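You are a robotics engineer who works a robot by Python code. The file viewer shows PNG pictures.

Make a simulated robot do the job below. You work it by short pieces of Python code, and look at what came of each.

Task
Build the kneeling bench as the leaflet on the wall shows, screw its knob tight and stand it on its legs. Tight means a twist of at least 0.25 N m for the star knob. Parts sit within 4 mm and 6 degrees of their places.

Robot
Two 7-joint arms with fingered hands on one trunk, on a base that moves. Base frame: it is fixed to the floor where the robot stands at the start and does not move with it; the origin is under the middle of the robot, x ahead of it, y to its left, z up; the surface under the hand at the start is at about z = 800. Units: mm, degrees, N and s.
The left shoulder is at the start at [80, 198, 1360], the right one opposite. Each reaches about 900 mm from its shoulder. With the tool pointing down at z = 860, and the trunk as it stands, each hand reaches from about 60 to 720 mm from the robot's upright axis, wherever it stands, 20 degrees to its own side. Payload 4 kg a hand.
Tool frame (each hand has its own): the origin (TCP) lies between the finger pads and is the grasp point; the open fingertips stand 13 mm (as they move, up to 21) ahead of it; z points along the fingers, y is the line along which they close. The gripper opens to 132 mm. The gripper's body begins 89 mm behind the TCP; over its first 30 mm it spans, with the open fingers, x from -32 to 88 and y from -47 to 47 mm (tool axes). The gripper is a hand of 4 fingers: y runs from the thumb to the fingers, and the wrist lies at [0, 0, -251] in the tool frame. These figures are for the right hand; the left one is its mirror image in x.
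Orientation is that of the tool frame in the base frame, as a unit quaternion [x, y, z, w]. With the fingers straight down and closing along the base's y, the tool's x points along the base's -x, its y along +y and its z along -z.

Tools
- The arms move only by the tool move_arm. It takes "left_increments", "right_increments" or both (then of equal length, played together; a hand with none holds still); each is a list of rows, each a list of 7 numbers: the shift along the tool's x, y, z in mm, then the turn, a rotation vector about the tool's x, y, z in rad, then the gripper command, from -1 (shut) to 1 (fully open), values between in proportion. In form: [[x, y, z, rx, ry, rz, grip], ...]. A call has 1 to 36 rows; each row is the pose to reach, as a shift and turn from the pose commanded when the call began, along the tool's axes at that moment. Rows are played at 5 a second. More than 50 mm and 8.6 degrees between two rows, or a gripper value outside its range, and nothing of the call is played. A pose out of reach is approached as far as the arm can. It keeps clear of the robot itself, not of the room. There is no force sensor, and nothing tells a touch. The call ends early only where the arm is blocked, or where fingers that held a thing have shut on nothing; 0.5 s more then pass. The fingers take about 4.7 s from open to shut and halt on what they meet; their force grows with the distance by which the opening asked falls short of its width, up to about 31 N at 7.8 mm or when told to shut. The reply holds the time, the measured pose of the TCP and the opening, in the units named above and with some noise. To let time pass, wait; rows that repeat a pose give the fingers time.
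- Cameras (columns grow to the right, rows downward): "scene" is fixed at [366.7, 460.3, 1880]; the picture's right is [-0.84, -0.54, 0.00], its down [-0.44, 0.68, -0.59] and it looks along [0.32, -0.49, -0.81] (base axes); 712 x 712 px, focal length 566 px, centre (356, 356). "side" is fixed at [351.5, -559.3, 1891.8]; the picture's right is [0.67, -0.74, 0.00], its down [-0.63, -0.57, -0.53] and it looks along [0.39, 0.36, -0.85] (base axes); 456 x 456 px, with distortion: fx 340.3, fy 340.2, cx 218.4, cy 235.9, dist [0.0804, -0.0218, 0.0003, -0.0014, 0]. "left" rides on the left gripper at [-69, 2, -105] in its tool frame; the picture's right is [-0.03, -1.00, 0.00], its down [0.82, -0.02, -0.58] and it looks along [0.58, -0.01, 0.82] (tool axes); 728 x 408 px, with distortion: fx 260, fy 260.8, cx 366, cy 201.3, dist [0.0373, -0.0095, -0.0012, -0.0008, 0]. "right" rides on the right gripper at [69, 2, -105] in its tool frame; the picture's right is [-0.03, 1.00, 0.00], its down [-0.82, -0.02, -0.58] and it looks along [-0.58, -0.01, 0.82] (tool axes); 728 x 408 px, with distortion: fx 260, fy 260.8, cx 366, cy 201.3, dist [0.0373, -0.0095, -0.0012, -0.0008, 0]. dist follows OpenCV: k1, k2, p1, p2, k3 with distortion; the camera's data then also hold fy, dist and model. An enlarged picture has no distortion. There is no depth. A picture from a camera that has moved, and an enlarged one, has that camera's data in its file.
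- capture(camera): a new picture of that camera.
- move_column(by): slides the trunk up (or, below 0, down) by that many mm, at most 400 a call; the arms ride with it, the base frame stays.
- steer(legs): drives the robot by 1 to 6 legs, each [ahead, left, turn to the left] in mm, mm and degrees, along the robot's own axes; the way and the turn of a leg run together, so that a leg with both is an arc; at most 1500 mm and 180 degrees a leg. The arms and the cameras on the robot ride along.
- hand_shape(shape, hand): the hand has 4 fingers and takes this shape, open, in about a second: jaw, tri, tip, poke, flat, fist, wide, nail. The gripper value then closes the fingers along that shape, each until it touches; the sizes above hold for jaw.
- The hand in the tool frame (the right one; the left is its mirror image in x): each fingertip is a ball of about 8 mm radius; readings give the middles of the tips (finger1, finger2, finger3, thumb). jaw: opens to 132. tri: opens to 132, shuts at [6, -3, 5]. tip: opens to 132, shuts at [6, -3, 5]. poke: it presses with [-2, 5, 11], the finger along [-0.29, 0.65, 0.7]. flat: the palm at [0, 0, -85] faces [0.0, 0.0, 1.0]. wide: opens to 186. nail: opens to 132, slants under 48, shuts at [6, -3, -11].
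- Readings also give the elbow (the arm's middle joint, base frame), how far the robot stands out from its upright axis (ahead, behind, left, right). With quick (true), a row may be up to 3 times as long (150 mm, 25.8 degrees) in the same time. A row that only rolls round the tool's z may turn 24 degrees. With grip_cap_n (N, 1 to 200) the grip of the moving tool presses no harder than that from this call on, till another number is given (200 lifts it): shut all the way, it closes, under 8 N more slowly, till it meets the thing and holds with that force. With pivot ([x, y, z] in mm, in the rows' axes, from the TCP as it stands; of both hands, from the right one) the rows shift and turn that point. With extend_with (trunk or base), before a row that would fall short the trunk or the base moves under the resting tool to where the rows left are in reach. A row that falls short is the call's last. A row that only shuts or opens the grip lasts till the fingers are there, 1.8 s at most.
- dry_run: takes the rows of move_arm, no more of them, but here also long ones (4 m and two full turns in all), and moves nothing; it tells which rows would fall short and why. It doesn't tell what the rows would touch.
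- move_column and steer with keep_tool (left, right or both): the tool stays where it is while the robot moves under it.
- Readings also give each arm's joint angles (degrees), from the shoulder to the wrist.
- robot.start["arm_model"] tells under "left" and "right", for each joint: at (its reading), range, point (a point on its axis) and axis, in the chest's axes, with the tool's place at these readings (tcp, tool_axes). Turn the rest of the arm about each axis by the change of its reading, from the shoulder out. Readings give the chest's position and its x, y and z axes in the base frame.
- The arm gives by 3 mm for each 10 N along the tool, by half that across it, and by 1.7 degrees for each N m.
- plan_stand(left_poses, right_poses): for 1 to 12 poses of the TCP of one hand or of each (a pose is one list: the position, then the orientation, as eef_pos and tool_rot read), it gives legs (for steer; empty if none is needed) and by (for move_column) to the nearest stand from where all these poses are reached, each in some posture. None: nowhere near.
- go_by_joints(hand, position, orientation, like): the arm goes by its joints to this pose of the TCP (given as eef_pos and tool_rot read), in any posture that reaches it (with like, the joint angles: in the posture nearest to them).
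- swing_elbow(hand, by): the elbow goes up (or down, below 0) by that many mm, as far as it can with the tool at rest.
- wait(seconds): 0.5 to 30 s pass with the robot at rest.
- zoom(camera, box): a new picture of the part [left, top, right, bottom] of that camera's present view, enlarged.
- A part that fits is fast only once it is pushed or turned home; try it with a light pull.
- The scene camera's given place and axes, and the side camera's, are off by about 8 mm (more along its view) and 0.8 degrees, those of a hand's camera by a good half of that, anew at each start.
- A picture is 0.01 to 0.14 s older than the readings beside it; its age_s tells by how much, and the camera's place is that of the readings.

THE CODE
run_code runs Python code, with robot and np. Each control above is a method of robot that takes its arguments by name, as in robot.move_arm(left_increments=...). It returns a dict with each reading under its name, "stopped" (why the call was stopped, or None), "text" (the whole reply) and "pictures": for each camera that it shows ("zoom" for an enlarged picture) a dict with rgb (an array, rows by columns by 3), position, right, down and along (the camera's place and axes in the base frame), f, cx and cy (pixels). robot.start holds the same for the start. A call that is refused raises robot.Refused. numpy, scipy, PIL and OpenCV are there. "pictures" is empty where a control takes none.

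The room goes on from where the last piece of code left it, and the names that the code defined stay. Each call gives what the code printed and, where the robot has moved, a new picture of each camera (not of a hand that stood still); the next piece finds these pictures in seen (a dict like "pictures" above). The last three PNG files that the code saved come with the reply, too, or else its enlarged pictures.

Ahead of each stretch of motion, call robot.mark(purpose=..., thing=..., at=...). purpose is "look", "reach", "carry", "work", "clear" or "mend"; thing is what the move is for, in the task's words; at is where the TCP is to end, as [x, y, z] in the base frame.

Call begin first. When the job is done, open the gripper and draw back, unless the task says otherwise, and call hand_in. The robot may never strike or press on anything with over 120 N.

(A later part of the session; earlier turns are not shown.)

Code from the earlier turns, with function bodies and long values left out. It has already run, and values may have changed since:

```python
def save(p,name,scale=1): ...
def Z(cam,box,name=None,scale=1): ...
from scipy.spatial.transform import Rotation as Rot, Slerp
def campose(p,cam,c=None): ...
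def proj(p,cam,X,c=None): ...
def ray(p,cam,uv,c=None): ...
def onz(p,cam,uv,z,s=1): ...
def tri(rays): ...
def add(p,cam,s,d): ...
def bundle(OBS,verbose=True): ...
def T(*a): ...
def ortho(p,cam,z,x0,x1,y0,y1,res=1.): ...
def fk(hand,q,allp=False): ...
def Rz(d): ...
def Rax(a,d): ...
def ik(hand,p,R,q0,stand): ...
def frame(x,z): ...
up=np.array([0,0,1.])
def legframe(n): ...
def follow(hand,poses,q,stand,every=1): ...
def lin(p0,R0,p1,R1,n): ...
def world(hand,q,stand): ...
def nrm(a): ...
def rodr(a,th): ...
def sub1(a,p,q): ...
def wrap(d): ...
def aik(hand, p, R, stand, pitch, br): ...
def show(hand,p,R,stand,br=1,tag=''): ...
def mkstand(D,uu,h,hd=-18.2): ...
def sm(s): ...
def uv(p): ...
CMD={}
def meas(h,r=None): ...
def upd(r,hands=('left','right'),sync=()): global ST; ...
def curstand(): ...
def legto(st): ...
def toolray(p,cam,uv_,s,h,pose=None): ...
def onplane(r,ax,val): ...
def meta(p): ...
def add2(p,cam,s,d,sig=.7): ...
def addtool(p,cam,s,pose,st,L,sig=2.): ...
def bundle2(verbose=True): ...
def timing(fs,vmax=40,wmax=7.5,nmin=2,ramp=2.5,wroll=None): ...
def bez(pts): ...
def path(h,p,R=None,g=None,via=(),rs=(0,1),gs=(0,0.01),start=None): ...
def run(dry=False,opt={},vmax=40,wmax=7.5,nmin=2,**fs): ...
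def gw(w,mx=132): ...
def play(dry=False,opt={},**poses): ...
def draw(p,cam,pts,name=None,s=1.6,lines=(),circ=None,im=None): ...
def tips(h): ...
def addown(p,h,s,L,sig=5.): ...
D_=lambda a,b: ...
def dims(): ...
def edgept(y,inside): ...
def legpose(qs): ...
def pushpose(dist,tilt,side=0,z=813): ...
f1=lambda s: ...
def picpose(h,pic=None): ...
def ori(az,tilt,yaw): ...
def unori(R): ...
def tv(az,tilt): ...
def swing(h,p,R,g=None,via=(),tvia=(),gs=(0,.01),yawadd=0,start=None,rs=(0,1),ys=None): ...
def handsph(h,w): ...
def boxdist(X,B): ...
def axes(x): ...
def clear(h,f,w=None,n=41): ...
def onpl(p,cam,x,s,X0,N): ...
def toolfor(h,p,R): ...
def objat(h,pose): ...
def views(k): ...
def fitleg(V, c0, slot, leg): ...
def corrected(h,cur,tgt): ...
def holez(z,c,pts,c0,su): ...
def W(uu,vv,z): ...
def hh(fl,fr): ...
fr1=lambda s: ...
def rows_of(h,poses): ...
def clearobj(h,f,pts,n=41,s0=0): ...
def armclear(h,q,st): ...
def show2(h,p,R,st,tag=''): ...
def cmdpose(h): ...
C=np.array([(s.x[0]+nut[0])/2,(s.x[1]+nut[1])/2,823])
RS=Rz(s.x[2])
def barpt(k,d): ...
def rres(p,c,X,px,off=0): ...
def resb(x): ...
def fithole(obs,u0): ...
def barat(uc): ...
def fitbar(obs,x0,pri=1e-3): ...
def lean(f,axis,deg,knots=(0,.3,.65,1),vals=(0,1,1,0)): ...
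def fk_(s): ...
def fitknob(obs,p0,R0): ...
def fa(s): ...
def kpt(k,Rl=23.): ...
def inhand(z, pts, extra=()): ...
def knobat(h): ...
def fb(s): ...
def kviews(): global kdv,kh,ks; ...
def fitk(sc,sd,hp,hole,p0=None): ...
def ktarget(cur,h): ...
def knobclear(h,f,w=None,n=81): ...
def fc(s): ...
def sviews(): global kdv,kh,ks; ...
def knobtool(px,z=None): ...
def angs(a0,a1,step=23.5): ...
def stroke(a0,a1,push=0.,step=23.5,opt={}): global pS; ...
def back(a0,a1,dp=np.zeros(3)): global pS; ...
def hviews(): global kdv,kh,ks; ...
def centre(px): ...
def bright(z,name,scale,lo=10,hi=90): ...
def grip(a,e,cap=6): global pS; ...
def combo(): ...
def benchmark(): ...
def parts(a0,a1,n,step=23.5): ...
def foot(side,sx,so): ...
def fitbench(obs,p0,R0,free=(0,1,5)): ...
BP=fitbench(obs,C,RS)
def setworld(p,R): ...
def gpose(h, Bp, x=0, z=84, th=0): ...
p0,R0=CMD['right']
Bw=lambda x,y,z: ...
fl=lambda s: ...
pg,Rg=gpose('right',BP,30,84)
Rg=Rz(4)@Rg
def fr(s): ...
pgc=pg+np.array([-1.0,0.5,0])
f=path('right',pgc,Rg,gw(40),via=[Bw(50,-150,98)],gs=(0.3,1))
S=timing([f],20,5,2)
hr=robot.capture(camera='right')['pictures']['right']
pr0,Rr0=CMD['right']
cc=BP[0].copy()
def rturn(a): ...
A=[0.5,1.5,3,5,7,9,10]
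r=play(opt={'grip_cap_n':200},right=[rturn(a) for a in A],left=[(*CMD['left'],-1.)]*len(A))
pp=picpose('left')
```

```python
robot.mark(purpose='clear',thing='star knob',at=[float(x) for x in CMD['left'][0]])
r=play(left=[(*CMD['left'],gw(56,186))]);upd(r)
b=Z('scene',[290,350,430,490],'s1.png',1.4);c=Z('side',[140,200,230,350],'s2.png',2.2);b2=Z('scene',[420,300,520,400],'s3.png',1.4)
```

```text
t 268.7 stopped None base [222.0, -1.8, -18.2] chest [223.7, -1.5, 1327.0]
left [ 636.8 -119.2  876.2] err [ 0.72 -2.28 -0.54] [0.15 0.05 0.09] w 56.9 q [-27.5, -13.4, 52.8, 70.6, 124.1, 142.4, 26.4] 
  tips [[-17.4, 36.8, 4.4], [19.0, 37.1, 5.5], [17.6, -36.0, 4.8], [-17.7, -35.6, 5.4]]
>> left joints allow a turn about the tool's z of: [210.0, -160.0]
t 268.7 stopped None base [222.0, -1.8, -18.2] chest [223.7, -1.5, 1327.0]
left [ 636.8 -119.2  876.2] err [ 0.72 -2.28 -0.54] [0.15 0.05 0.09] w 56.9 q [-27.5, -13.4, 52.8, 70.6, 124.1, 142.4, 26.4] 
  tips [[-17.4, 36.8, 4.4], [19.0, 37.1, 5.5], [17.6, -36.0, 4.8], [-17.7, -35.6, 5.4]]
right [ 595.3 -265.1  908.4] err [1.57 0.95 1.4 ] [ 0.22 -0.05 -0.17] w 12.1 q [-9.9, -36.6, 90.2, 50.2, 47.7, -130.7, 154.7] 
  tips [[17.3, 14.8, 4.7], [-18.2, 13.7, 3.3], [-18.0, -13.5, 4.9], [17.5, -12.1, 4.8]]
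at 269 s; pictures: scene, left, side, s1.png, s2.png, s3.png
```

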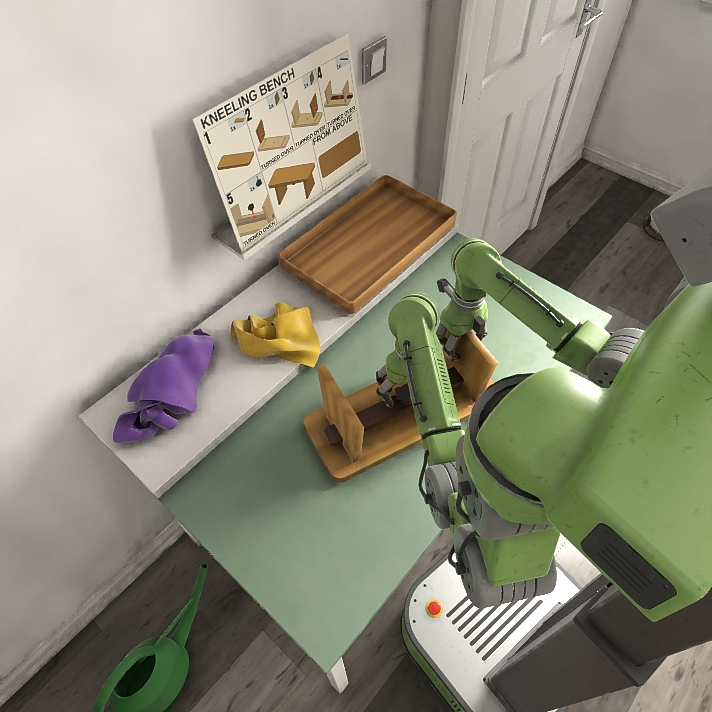

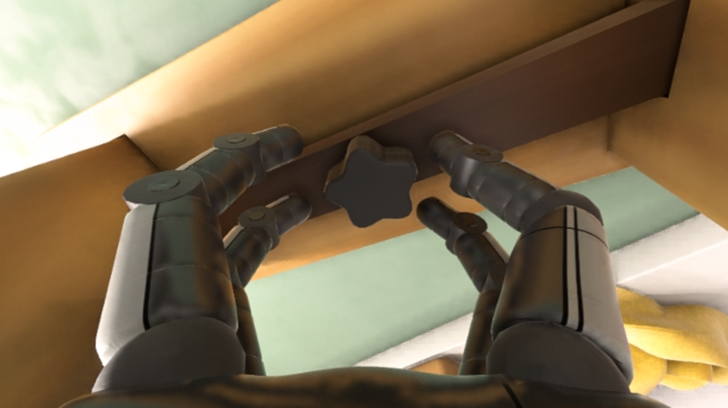

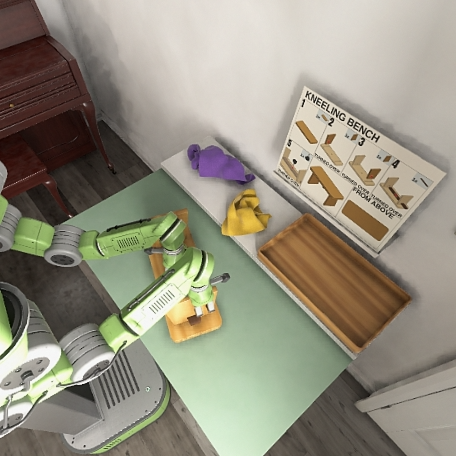

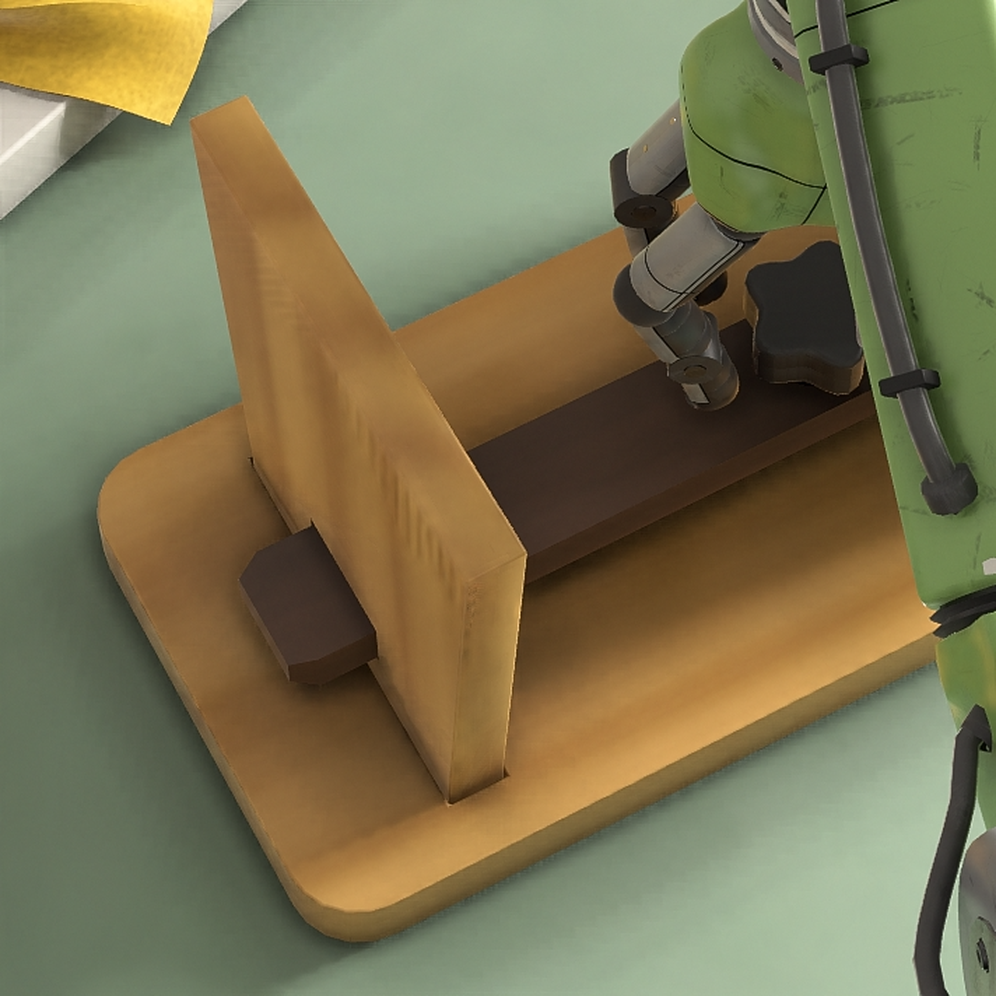

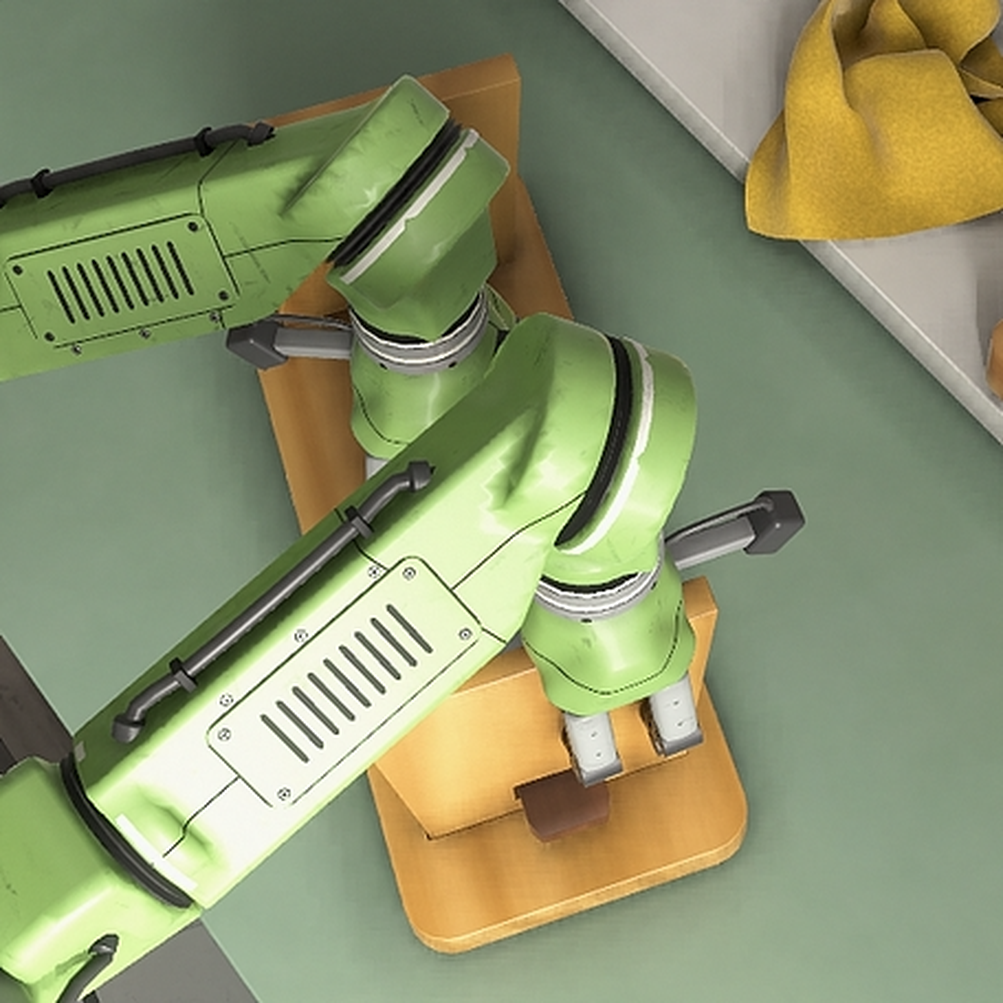

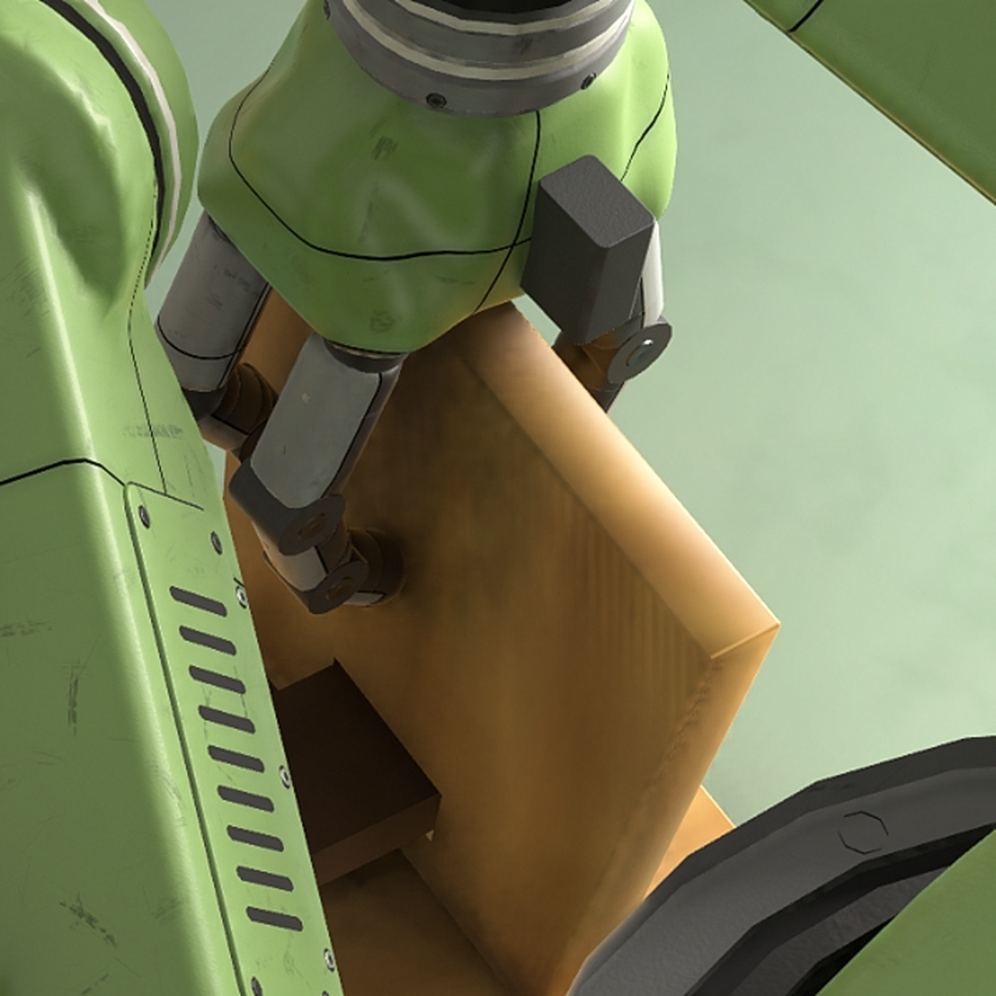

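```python
obs=[(b,'scene',foot(1,1,1),(191,120)),(b,'scene',foot(1,1,-1),(246,95)),(b,'scene',foot(1,-1,1),(469,582)),(b,'scene',foot(1,-1,-1),(526,552)),
(b2,'scene',foot(-1,-1,1),(780,625)),(b2,'scene',foot(-1,-1,-1),(710,660)),
(c,'side',foot(-1,1,-1),(705,576)),(c,'side',foot(-1,1,1),(718,610)),(c,'side',foot(1,1,1),(511,54)),(c,'side',foot(1,1,-1),(521,79))]
BP=fitbench(obs,C,RS);setworld(*BP)
print('right in bench',BP[1].T@(meas('right')[0]-BP[0]),np.degrees(Rot.from_matrix(meas('right')[1]@gpose('right',BP)[1].T).as_rotvec()))
PROF=np.array([[86,0,-22],[-86,0,-22],[86,0,0],[-86,0,0],[81.5,0,160],[-81.5,0,160.]]);ZT=801.
def benchpose(th,yaw,gp,xy,cl):
    R=Rz(yaw)@Rax([0,1,0],-th);p=np.array([xy[0],xy[1],0.])-R@gp;p[2]=ZT+cl-(PROF@R.T)[:,2].min();return p,R
sm=lambda x:(lambda t:t*t*(3-2*t))(np.clip(x,0,1))
yaw0=np.degrees(np.arctan2(BP[1][1,0],BP[1][0,0]));gp1=np.array([30,0,84.]);g0=BP[0]+BP[1]@gp1;g1=W(-12,50,0)
def step1(s):
    th=91.6*np.clip((s-0.03)/0.94,0,1);k=sm(s/0.6)
    return benchpose(th,yaw0+(-18.2-yaw0)*k,gp1,g0+(g1-g0)*k,np.interp(s,[0,.05,.85,1],[0,8,6,0]))
st=curstand()
for s in np.linspace(0,1,7):
    Bp=step1(s);show('left',*gpose('left',Bp,30,84),st,tag='1L');show('right',*gpose('right',Bp,30,84),st,br=-1,tag='1R')
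gp2=np.array([12,0,62.]);E1=step1(1);h0=E1[0]+E1[1]@gp2;h1=W(-12,60,0);print(uv(h0),h0)
def step2(s):
    th=91.6+88.4*np.clip((s-0.03)/0.92,0,1)
    return benchpose(th,-18.2,gp2,h0+(h1-h0)*sm(s),np.interp(s,[0,.05,.9,1],[0,8,6,0]))
for s in np.linspace(0,1,7):
    Bp=step2(s);show('left',*gpose('left',Bp,12,62,90),st,tag='2L');show('right',*gpose('right',Bp,12,62,90),st,br=-1,tag='2R')
print(gpose('left',step2(0),12,62,90)[1])
```

```text
bench [ 640.07 -119.91  823.  ] [1. 3.] d [  3.52   0.41 -11.18] res [0.39 0.13 0.4  0.49 0.35 0.07 0.14 0.65 0.55 0.27]
right in bench [  30.6  -148.83   85.4 ] [ 0.22 -0.06  3.1 ]
1L [738.  -3. 907.] pitch (-27, -9) best -18 [  -5.  -16.   71.   53.  127.  138. -148.] 24
1R [ 594. -266.  907.] pitch (-21, -12) best -18 [ -10.  -32.   80.   60.   53. -138.  163.] 9
1L [737.  -3. 939.] pitch (-39, -18) best -30 [  -5.  -22.   60.   82.  130.  136. -144.] 28
1R [ 602. -270.  939.] pitch (-36, -18) best -24 [ -13.  -42.   80.   76.   40. -127.  155.] 15
1L [732.  -3. 958.] pitch (-42, -18) best -39 [  -6.  -18.   31.  116.  136.  124. -132.] 28
1R [ 617. -280.  958.] pitch (-42, -18) best -33 [ -14.  -35.   53.  105.   30. -116.  144.] 28
1L [728.  -4. 965.] pitch (-33, -15) best -33 [ -10.  -25.   19.  128.  145.   93. -110.] 19
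1R [ 631. -288.  965.] pitch (-33, -15) best -30 [-14. -34.  33. 121.  15. -90. 130.] 26
1L [727.  -5. 960.] pitch (-18, -6) best -18 [-14. -34.  13. 128. 149.  56. -87.] 15
1R [ 634. -289.  960.] pitch (-18, -6) best -15 [-16. -43.  30. 118.  -6. -53. 126.] 23
1L [727.  -5. 942.] pitch (0, 9) best 0 [-16. -39.  14. 115. 122.  22. -42.] 27
1R [ 634. -289.  942.] pitch (0, 6) best 0 [-19. -39.  15. 114. -51. -25. 156.] 16
1L [727.  -5. 915.] pitch (15, 30) best 15 [-16. -35.  12.  98.  38.  27.  40.] 31
1R [ 634. -289.  915.] pitch (15, 33) best 15 [ -19.  -36.   14.   97. -122.  -29. -131.] 30
[-12.  72.] [ 701.96 -153.88  897.23]
2L [749. -12. 897.] pitch (-27, -6) best -18 [  -6.  -13.   65.   56.  129.  135. -135.] 29
2R [ 655. -296.  897.] pitch (-27, -6) best -18 [  -7.  -13.   65.   56.   50. -135.  148.] 24
2L [748. -11. 924.] pitch (-39, -15) best -27 [  -7.  -21.   59.   79.  132.  128. -130.] 32
2R [ 654. -296.  924.] pitch (-36, -15) best -27 [  -8.  -21.   59.   79.   44. -128.  144.] 28
2L [746. -11. 939.] pitch (-39, -15) best -36 [  -8.  -13.   23.  116.  136.  117. -123.] 28
2R [ 652. -295.  939.] pitch (-39, -15) best -30 [ -10.  -28.   48.  100.   30. -109.  134.] 38
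2L [743. -10. 943.] pitch (-30, -9) best -27 [ -10.  -28.   25.  120.  148.   84. -104.] 16
2R [ 649. -294.  943.] pitch (-30, -9) best -24 [-13. -36.  38. 111.  13. -81. 125.] 30
2L [740.  -9. 937.] pitch (-15, 0) best -9 [-13. -47.  38. 108. 150.  44. -81.] 14
2R [ 646. -293.  937.] pitch (-15, 0) best -12 [-15. -39.  25. 115.  -8. -49. 126.] 27
2L [738.  -8. 921.] pitch (3, 15) best 3 [-15. -36.  12. 111. 115.  19. -33.] 30
2R [ 644. -292.  921.] pitch (3, 15) best 3 [-18. -36.  13. 110. -58. -22. 162.] 10
2L [737.  -8. 899.] pitch (15, 39) best 15 [-15. -29.   3. 100.  40.  25.  40.] 29
2R [ 643. -292.  899.] pitch (15, 39) best 15 [ -18.  -29.    5.   99. -121.  -27. -133.] 31
[[-0.95  0.31  0.03]
 [ 0.31  0.95 -0.01]
 [-0.03  0.   -1.  ]]
at 269 s; pictures: none, as the robot has not moved
```

```python
def mkstep1(yw,uu,vv):
    g1=W(uu,vv,0)
    def step1(s):
        th=91.6*np.clip((s-0.03)/0.94,0,1);k=sm(s/0.6)
        return benchpose(th,yaw0+(yw-yaw0)*k,gp1,g0+(g1-g0)*k,np.interp(s,[0,.05,.85,1],[0,8,6,0]))
    return step1
def rng(h,p,R,br,tag):
    ok=[(pt,q) for pt in range(-60,90,2) for q,m in [aik(h,p,R,st,pt,br)] if m>0]
    print(tag,'none' if not ok else [(pt,np.round(q).astype(int).tolist()) for pt,q in (ok[0],ok[len(ok)//2],ok[-1])])
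for prm in ((-8.5,-70,80),(-8.5,-100,90)):
    step1=mkstep1(*prm);print(prm)
    for s in (.2,.4,.6,.7,.8,.9,1):
        Bp=step1(s);rng('right',*gpose('right',Bp,30,84),-1,f'R{s}')
    for s in (.6,.8,1):
        Bp=step1(s);rng('left',*gpose('left',Bp,30,84),1,f'L{s}')
```

```text
(-8.5, -70, 80)
R0.2 [(-42, [-9, -5, 20, 117, 63, -156, 169]), (-30, [-9, -32, 65, 87, 43, -131, 150]), (-18, [-9, -50, 94, 64, 33, -112, 140])]
R0.4 [(-40, [0, -8, 13, 125, 41, -115, 125]), (-26, [0, -41, 66, 91, 32, -96, 115]), (-14, [0, -61, 95, 70, 26, -81, 108])]
R0.6 [(-28, [9, -15, 8, 126, 38, -76, 94]), (-16, [9, -46, 60, 93, 36, -62, 85]), (-4, [9, -66, 90, 70, 36, -49, 75])]
R0.7 [(-18, [10, -24, 13, 119, 40, -55, 78]), (-8, [10, -49, 56, 91, 42, -44, 68]), (2, [10, -66, 83, 71, 47, -34, 56])]
R0.8 [(-8, [11, -26, 9, 114, 52, -36, 55]), (2, [11, -52, 56, 83, 64, -28, 37]), (10, [11, -64, 79, 65, 81, -25, 17])]
R0.9 [(2, [12, -18, -7, 113, 87, -26, 14]), (16, [12, -55, 66, 63, 121, -28, -21]), (28, [12, -65, 95, 32, 143, -36, -41])]
R1 [(12, [12, -27, 15, 90, 128, -30, -25]), (26, [12, -51, 69, 46, 149, -40, -43]), (38, [12, -55, 94, 13, 161, -52, -51])]
L0.6 [(-28, [-34, -16, 5, 129, 117, 89, -77]), (-16, [-34, -48, 58, 96, 119, 77, -65]), (-6, [-34, -65, 84, 77, 119, 68, -54])]
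L0.8 [(-8, [-41, -26, 9, 115, 97, 65, -39]), (2, [-41, -52, 56, 84, 91, 60, -26]), (10, [-41, -64, 79, 65, 86, 58, -15])]
L1 [(12, [-43, -27, 16, 90, 62, 63, -1]), (26, [-43, -51, 70, 46, 51, 67, 14]), (38, [-43, -55, 94, 13, 43, 73, 25])]
(-8.5, -100, 90)
R0.2 [(-42, [-8, -5, 19, 117, 63, -156, 168]), (-30, [-8, -32, 65, 87, 44, -131, 149]), (-18, [-8, -50, 94, 64, 33, -112, 139])]
R0.4 [(-40, [4, -6, 12, 124, 44, -116, 122]), (-28, [4, -36, 61, 93, 35, -99, 113]), (-16, [4, -56, 91, 71, 29, -83, 105])]
R0.6 [(-28, [15, -14, 10, 122, 44, -79, 89]), (-16, [15, -44, 61, 89, 42, -65, 79]), (-4, [15, -62, 91, 65, 42, -52, 68])]
R0.7 [(-20, [16, -12, -4, 126, 47, -60, 74]), (-8, [16, -47, 58, 87, 50, -48, 61]), (4, [16, -65, 90, 61, 58, -38, 45])]
R0.8 [(-8, [18, -26, 16, 108, 61, -42, 49]), (4, [18, -53, 65, 74, 75, -34, 28]), (14, [18, -65, 90, 51, 92, -31, 6])]
R0.9 [(2, [19, -22, 7, 103, 91, -33, 14]), (14, [19, -49, 62, 63, 113, -34, -11]), (26, [19, -60, 92, 32, 133, -40, -30])]
R1 [(10, [19, -18, 2, 96, 120, -36, -14]), (24, [19, -46, 66, 47, 140, -44, -33]), (38, [19, -50, 94, 8, 154, -56, -44])]
L0.6 [(-28, [-38, -14, 10, 122, 114, 92, -75]), (-16, [-38, -44, 61, 89, 116, 80, -63]), (-4, [-38, -63, 91, 65, 115, 70, -50])]
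L0.8 [(-10, [-44, -15, -2, 117, 95, 70, -41]), (2, [-44, -48, 60, 76, 89, 64, -26]), (14, [-44, -63, 91, 48, 82, 61, -10])]
L1 [(10, [-46, -19, 7, 91, 63, 67, -5]), (24, [-46, -44, 66, 44, 54, 70, 10]), (38, [-46, -47, 94, 5, 45, 76, 22])]
at 269 s; pictures: none, as the robot has not moved
```

```python
Bw=lambda x,y,z:BP[0]+BP[1]@[x,y,z]
p0,R0=CMD['left'];pg,Rg=gpose('left',BP,30,84.5);pg=pg+np.array([-1.0,1.5,0])
tot=np.degrees(Rot.from_matrix(Rg@R0.T).as_rotvec()[2]);print(tot)
B=bez([p0,p0+90*up,Bw(60,0,105),Bw(230,0,105),Bw(220,170,105),Bw(150,155,105),Bw(60,150,102),pg])
def fl(s): return B(s),Rz(tot*np.clip(s/0.55,0,1))@R0,gw(np.interp(s,[0,.8,1],[58,58,40]),186)
fr=lambda s:(CMD['right'][0],CMD['right'][1],gw(18))
m=clear('left',fl,n=161);hh(fl,fr)
S=timing([fl],28,8.2,2)
for s in S: print(np.round(BP[1].T@(fl(s)[0]-BP[0])),round(tot*np.clip(s/0.55,0,1)),end='; ')
play(dry=True,left=[fl(s) for s in S])
clear('left',lambda s:fl(0.04+0.85*s),n=161)
for s in np.linspace(0,1,6): show2('left',fl(s)[0],fl(s)[1],st)
```

```text
-155.17626135705424
{'seat': (40.7, 0.0, [-18.0, -37.0, 5.0]), 'legL': (10.4, 1.0, [-18.0, -28.0, 5.0]), 'bar': (11.4, 0.0, [-18.0, -37.0, 5.0]), 'knob': (-1.2, 0.0, [18.0, -37.0, 5.0])}
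hands 33.2
[-5.  1. 57.] -2; [-4.  1. 67.] -6; [-1.  1. 79.] -14; [ 4.  1. 89.] -22; [11.  1. 96.] -30; [ 20.   2. 102.] -38; [ 31.   3. 105.] -46; [ 43.   5. 108.] -54; [ 56.   8. 109.] -62; [ 69.  12. 110.] -70; [ 83.  16. 110.] -78; [ 97.  22. 110.] -86; [110.  29. 110.] -94; [122.  36. 109.] -101; [133.  44. 109.] -109; [142.  53. 108.] -117; [150.  62. 108.] -125; [156.  72. 107.] -133; [161.  81. 106.] -141; [163.  91. 106.] -149; [163. 104. 105.] -155; [151. 128. 104.] -155; [128. 142. 102.] -155; [102. 149. 100.] -155; [ 75. 151.  97.] -155; [ 49. 151.  92.] -155; [ 33. 151.  87.] -155; [ 28. 151.  85.] -155; rows [28] ['every row is in reach']
{'legL': (15.0, 1.0, [18.0, -33.0, 5.0]), 'bar': (32.7, 0.0, [-18.0, -37.0, 5.0]), 'knob': (8.7, 0.0, [18.0, -37.0, 5.0])}
 (-28, -4) [-27. -20.  66.  60. 130. 135.  32.] 29 lowest elbow ({'legL': 87, 'legR': 146, 'table': 156}, 1017)
 (-28, -10) [-24.  -8.  69.  49. 124. 142. -33.] 22 lowest elbow ({'legL': 96, 'legR': 172, 'table': 211}, 1071)
 (-26, -4) [-18.  16.  55.  33. 132. 131. -88.] 31 lowest elbow ({'legL': 64, 'legR': 187, 'table': 221}, 1082)
 (-22, -2) [ -10.   24.   43.   37.  132.  131. -138.] 32 lowest elbow ({'legL': 58, 'legR': 224, 'table': 237}, 1098)
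 (-28, -4) [  -6.    3.   67.   34.  132.  131. -142.] 28 lowest elbow ({'legL': 35, 'legR': 237, 'table': 202}, 1063)
 (-28, -8) [  -5.  -17.   71.   53.  127.  138. -148.] 24 lowest elbow ({'legL': 56, 'legR': 246, 'table': 187}, 1047)
at 269 s; pictures: scene, side
```

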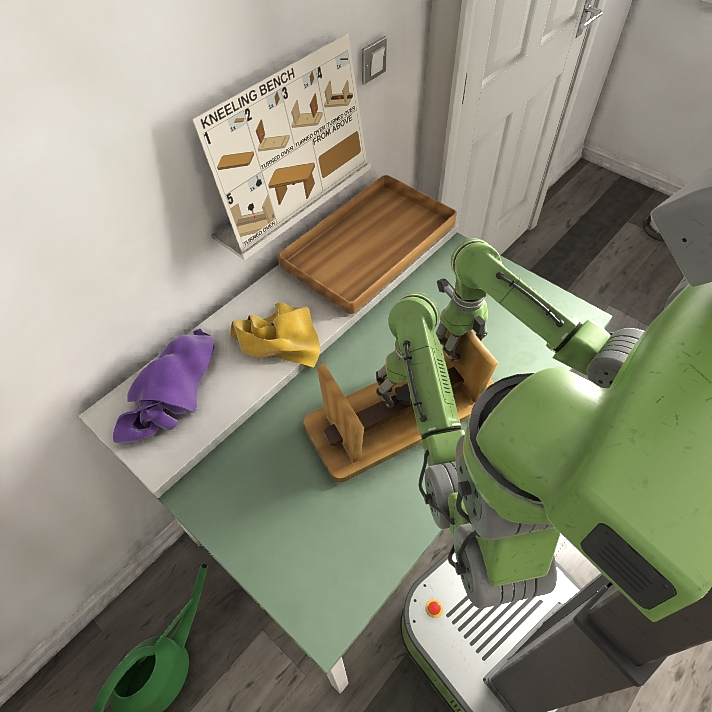

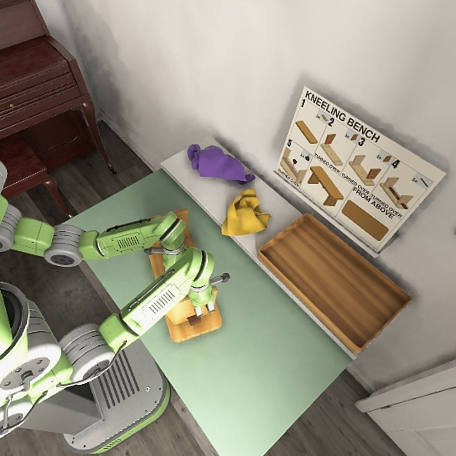

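```python
robot.mark(purpose='reach',thing='left leg',at=[float(x) for x in pg])
r=play(opt={'grip_cap_n':200},left=[fl(s) for s in S]+[(pg,Rg,-1.)]);upd(r)
b=Z('scene',[280,300,520,500],'s1.png',1.4);hl=robot.capture(camera='left')['pictures']['left'];save(hl,'s3.png',1.6)
for h in('left','right'): print(h,BP[1].T@(meas(h)[0]-BP[0]))
```

```text
t 277.0 stopped None base [222.0, -1.8, -18.2] chest [225.3, -2.2, 1327.1]
left [738.7  -3.5 907.9] err [ 1.26 -1.99  0.4 ] [0.14 0.08 0.04] w 11.7 q [-5.4, -22.1, 87.8, 35.6, 135.3, 126.5, -139.9] 
  tips [[-17.6, 14.0, 4.8], [17.3, 14.3, 4.4], [18.5, -13.4, 4.3], [-18.6, -13.1, 5.4]]
>> left joints allow a turn about the tool's z of: [30.0, -340.0]
t 277.0 stopped None base [222.0, -1.8, -18.2] chest [225.3, -2.2, 1327.1]
left [738.7  -3.5 907.9] err [ 1.26 -1.99  0.4 ] [0.14 0.08 0.04] w 11.7 q [-5.4, -22.1, 87.8, 35.6, 135.3, 126.5, -139.9] 
  tips [[-17.6, 14.0, 4.8], [17.3, 14.3, 4.4], [18.5, -13.4, 4.3], [-18.6, -13.1, 5.4]]
right [ 595.8 -265.4  908.4] err [2.07 0.65 1.4 ] [0.25 0.06 0.08] w 12.1 q [-9.9, -36.8, 90.3, 50.4, 47.6, -130.7, 154.6] 
  tips [[17.3, 14.8, 4.7], [-18.2, 13.7, 3.3], [-18.0, -13.5, 4.9], [17.5, -12.1, 4.8]]
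left [ 30.47 149.5   84.9 ]
right [  31.18 -148.85   85.4 ]
at 277 s; pictures: scene, left, side, s1.png, s3.png
```

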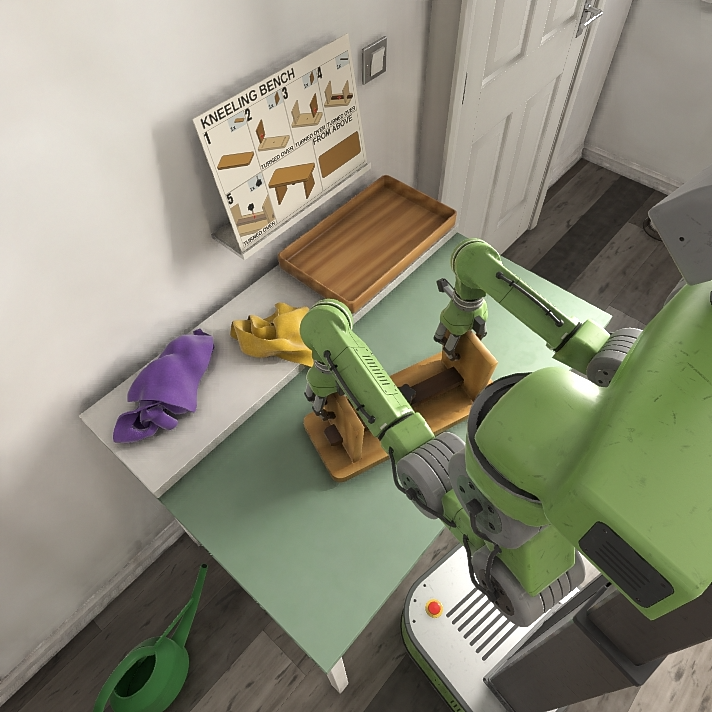

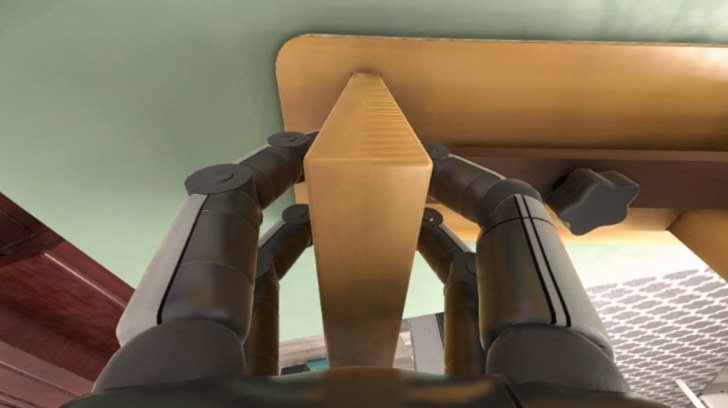

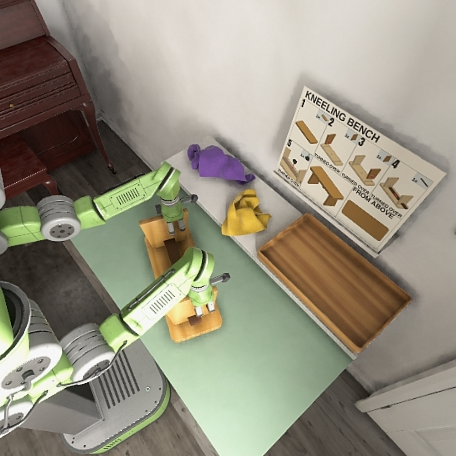

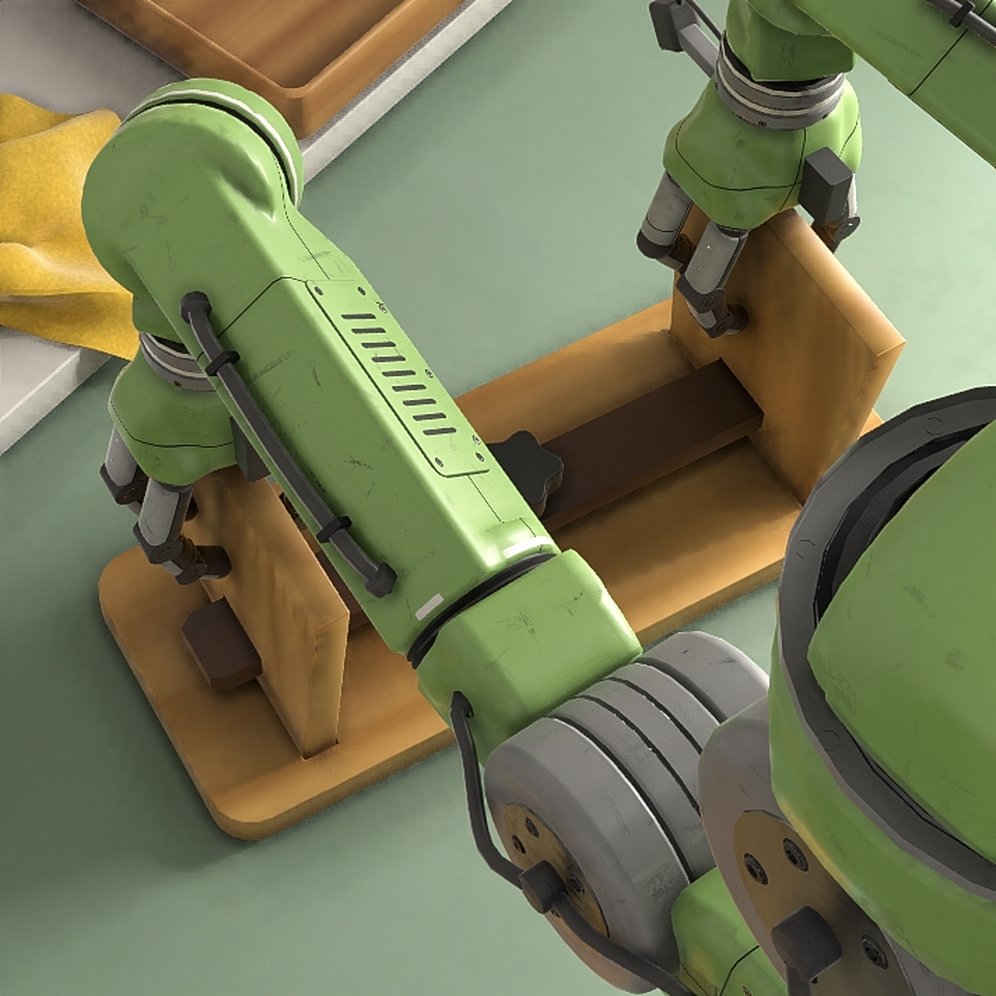

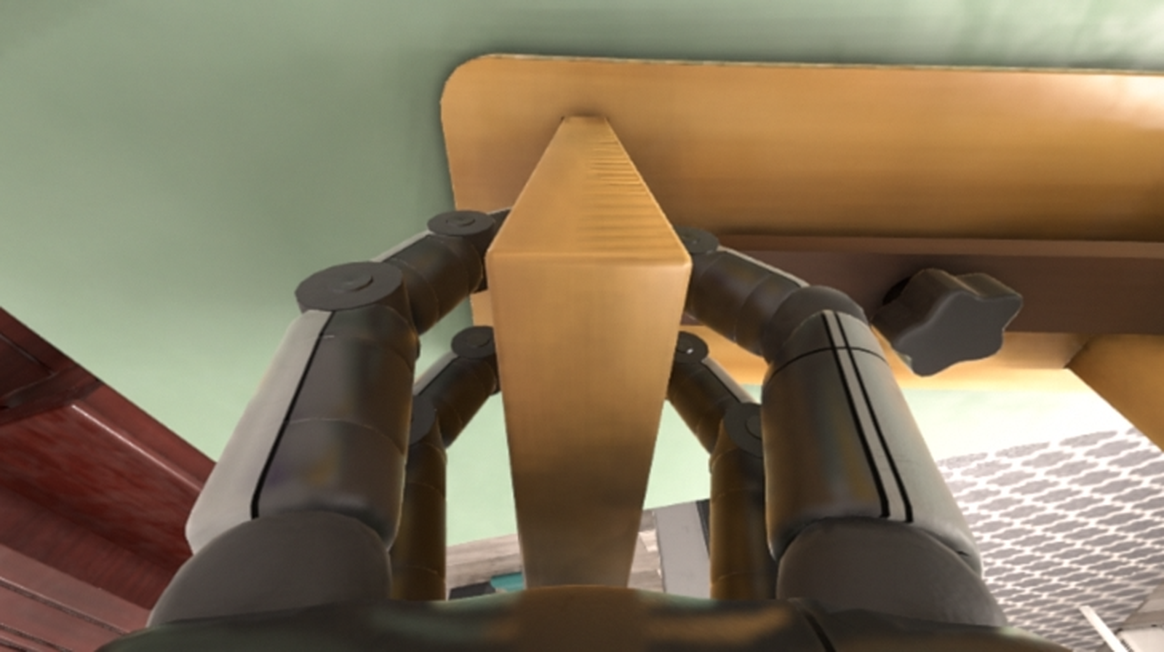

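```python
def carrier(step,gp,th):
    out={}
    for h in('left','right'):
        def f(s,h=h,c0=CMD[h],n0=gpose(h,step(0),gp[0],gp[2],th)):
            p,R=gpose(h,step(s),gp[0],gp[2],th);rv=Rot.from_matrix(n0[1].T@c0[1]).as_rotvec()
            return p+c0[0]-n0[0],R@Rot.from_rotvec(rv*(1-sm(s/0.25))).as_matrix(),-1.
        out[h]=f
    return out
step1=mkstep1(-8.5,-105,105);F=carrier(step1,gp1,0)
print(step1(0)[0],[F[h](0)[0]-CMD[h][0] for h in F])
S=timing(list(F.values()),20,3.6,2);print(len(S))
for h in F: clear(h,F[h],w=18)
play(dry=True,**{h:[F[h](s) for s in S] for h in F})
k=int(np.searchsorted(S,0.5))
robot.mark(purpose='carry',thing='kneeling bench',at=[float(x) for x in F['right'](1)[0]])
S1=timing([lambda s,h=h:F[h](0.5*s) for h in F],20,3.6,2)*0.5
r=play(**{h:[F[h](s) for s in S1] for h in F})
hl=robot.capture(camera='left')['pictures']['left'];save(hl,'s3.png',1.6)
```

```text
[ 640.07 -119.91  823.  ] [array([0., 0., 0.]), array([0., 0., 0.])]
30
{'table': (47.6, 1.0, [0.0, 0.0, -251.0]), 'seat': (32.8, 1.0, [40.0, 0.0, -120.0]), 'legL': (-18.9, 0.23, [18.0, 29.0, -18.0]), 'bar': (15.3, 1.0, [40.0, 0.0, -120.0]), 'knob': (-3.7, 1.0, [13.0, -26.0, -108.0])}
{'table': (47.1, 1.0, [0.0, 0.0, -251.0]), 'legR': (-19.4, 0.25, [-18.0, -35.0, -34.0]), 'bar': (41.7, 0.0, [-18.0, -17.0, 5.0])}
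rows [30, 30] ['every row is in reach']
t 280.6 stopped None base [222.1, -1.8, -18.2] chest [226.0, -2.0, 1328.4]
left [728.7 -98.4 966.7] err [ 1.61 -4.03  1.26] [-0.22  0.62  0.05] w 11.7 q [-31.9, -44.6, 73.6, 80.0, 126.2, 87.0, -75.7] 
  tips [[-17.6, 14.0, 4.8], [17.3, 14.3, 4.4], [18.5, -13.4, 4.3], [-18.6, -13.1, 5.4]]
right [ 676.7 -392.3  966.7] err [ 1.2  -0.99  1.76] [0.04 0.7  0.03] w 12.1 q [10.9, -40.0, 68.1, 83.1, 37.3, -80.6, 93.8] 
  tips [[17.9, 14.1, 5.6], [-18.0, 13.2, 3.7], [-18.1, -13.2, 4.0], [17.9, -13.7, 5.4]]
>> left joints allow a turn about the tool's z of: [100.0, -260.0]
>> right joints allow a turn about the tool's z of: [60.0, -270.0]
at 281 s; pictures: scene, right, left, side, s3.png
```

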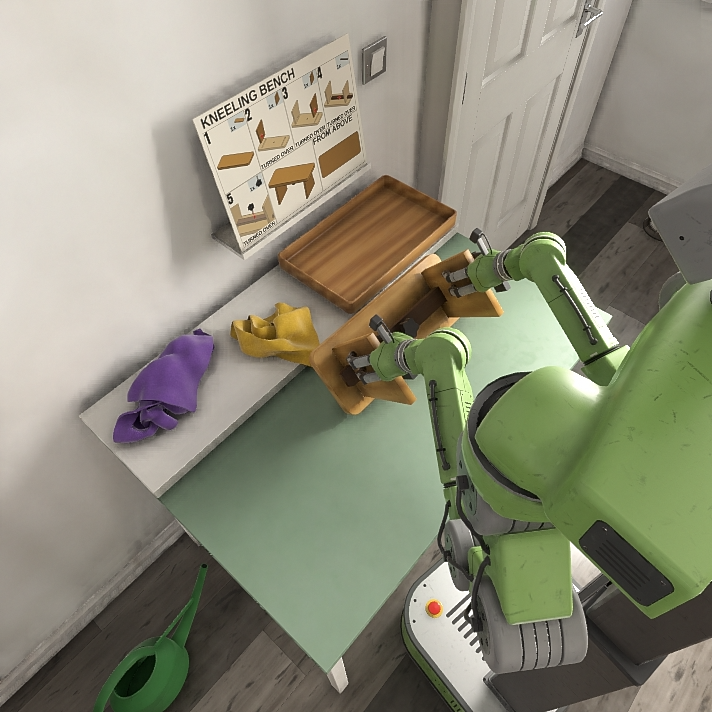

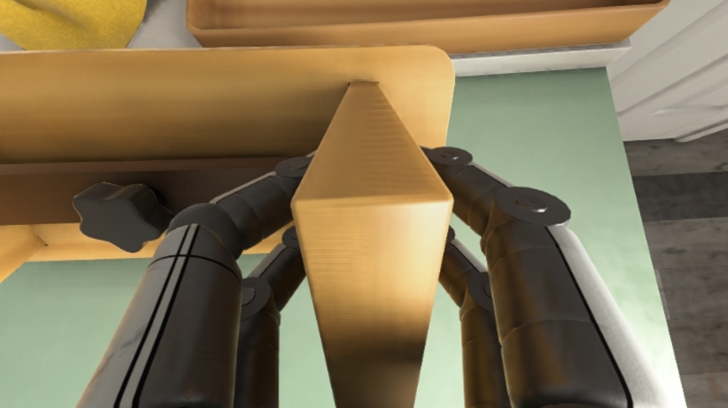

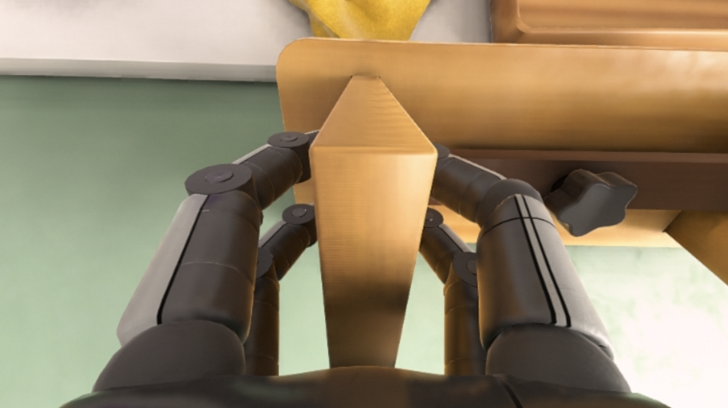

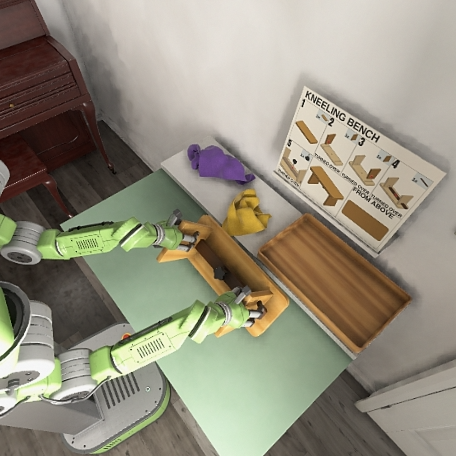

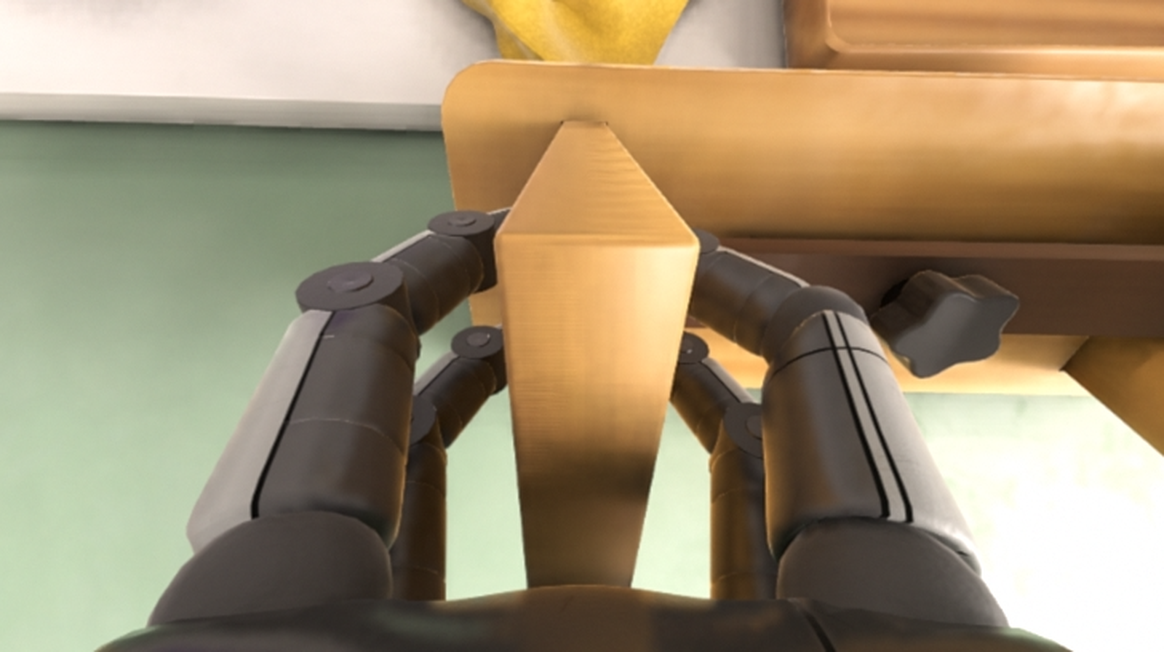

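```python
S2=0.5+timing([lambda s,h=h:F[h](0.5+0.5*s) for h in F],20,3.3,2)*0.5
r=play(**{h:[F[h](s) for s in S2] for h in F})
b=Z('scene',[310,250,510,450],'s1.png',1.4);c=Z('side',[150,200,300,350],'s2.png',2.2)
hl=robot.capture(camera='left')['pictures']['left'];save(hl,'s3.png',1.6)
```

```text
t 284.3 stopped None base [222.0, -1.8, -18.2] chest [223.5, -2.2, 1328.5]
left [ 726.7 -104.5  915.5] err [ 0.62 -2.03  0.39] [ 0.07  0.46 -0.02] w 12.1 q [-44.9, -29.2, 34.1, 71.6, 61.3, 65.8, -0.8] 
  tips [[-17.6, 14.0, 4.8], [17.9, 13.6, 3.8], [18.0, -12.8, 4.7], [-18.6, -13.1, 5.4]]
right [ 681.8 -400.9  915.4] err [-0.43 -0.24  0.79] [-0.31 -0.33 -0.02] w 12.3 q [19.0, -19.7, 10.8, 88.5, 121.3, -36.0, -15.2] 
  tips [[17.9, 14.1, 5.6], [-18.0, 13.2, 3.7], [-18.1, -13.2, 4.0], [17.9, -13.7, 5.4]]
>> left joints allow a turn about the tool's z of: [180.0, -170.0]
>> right joints allow a turn about the tool's z of: [200.0, -160.0]
at 284 s; pictures: scene, right, left, side, s1.png, s2.png, s3.png
```

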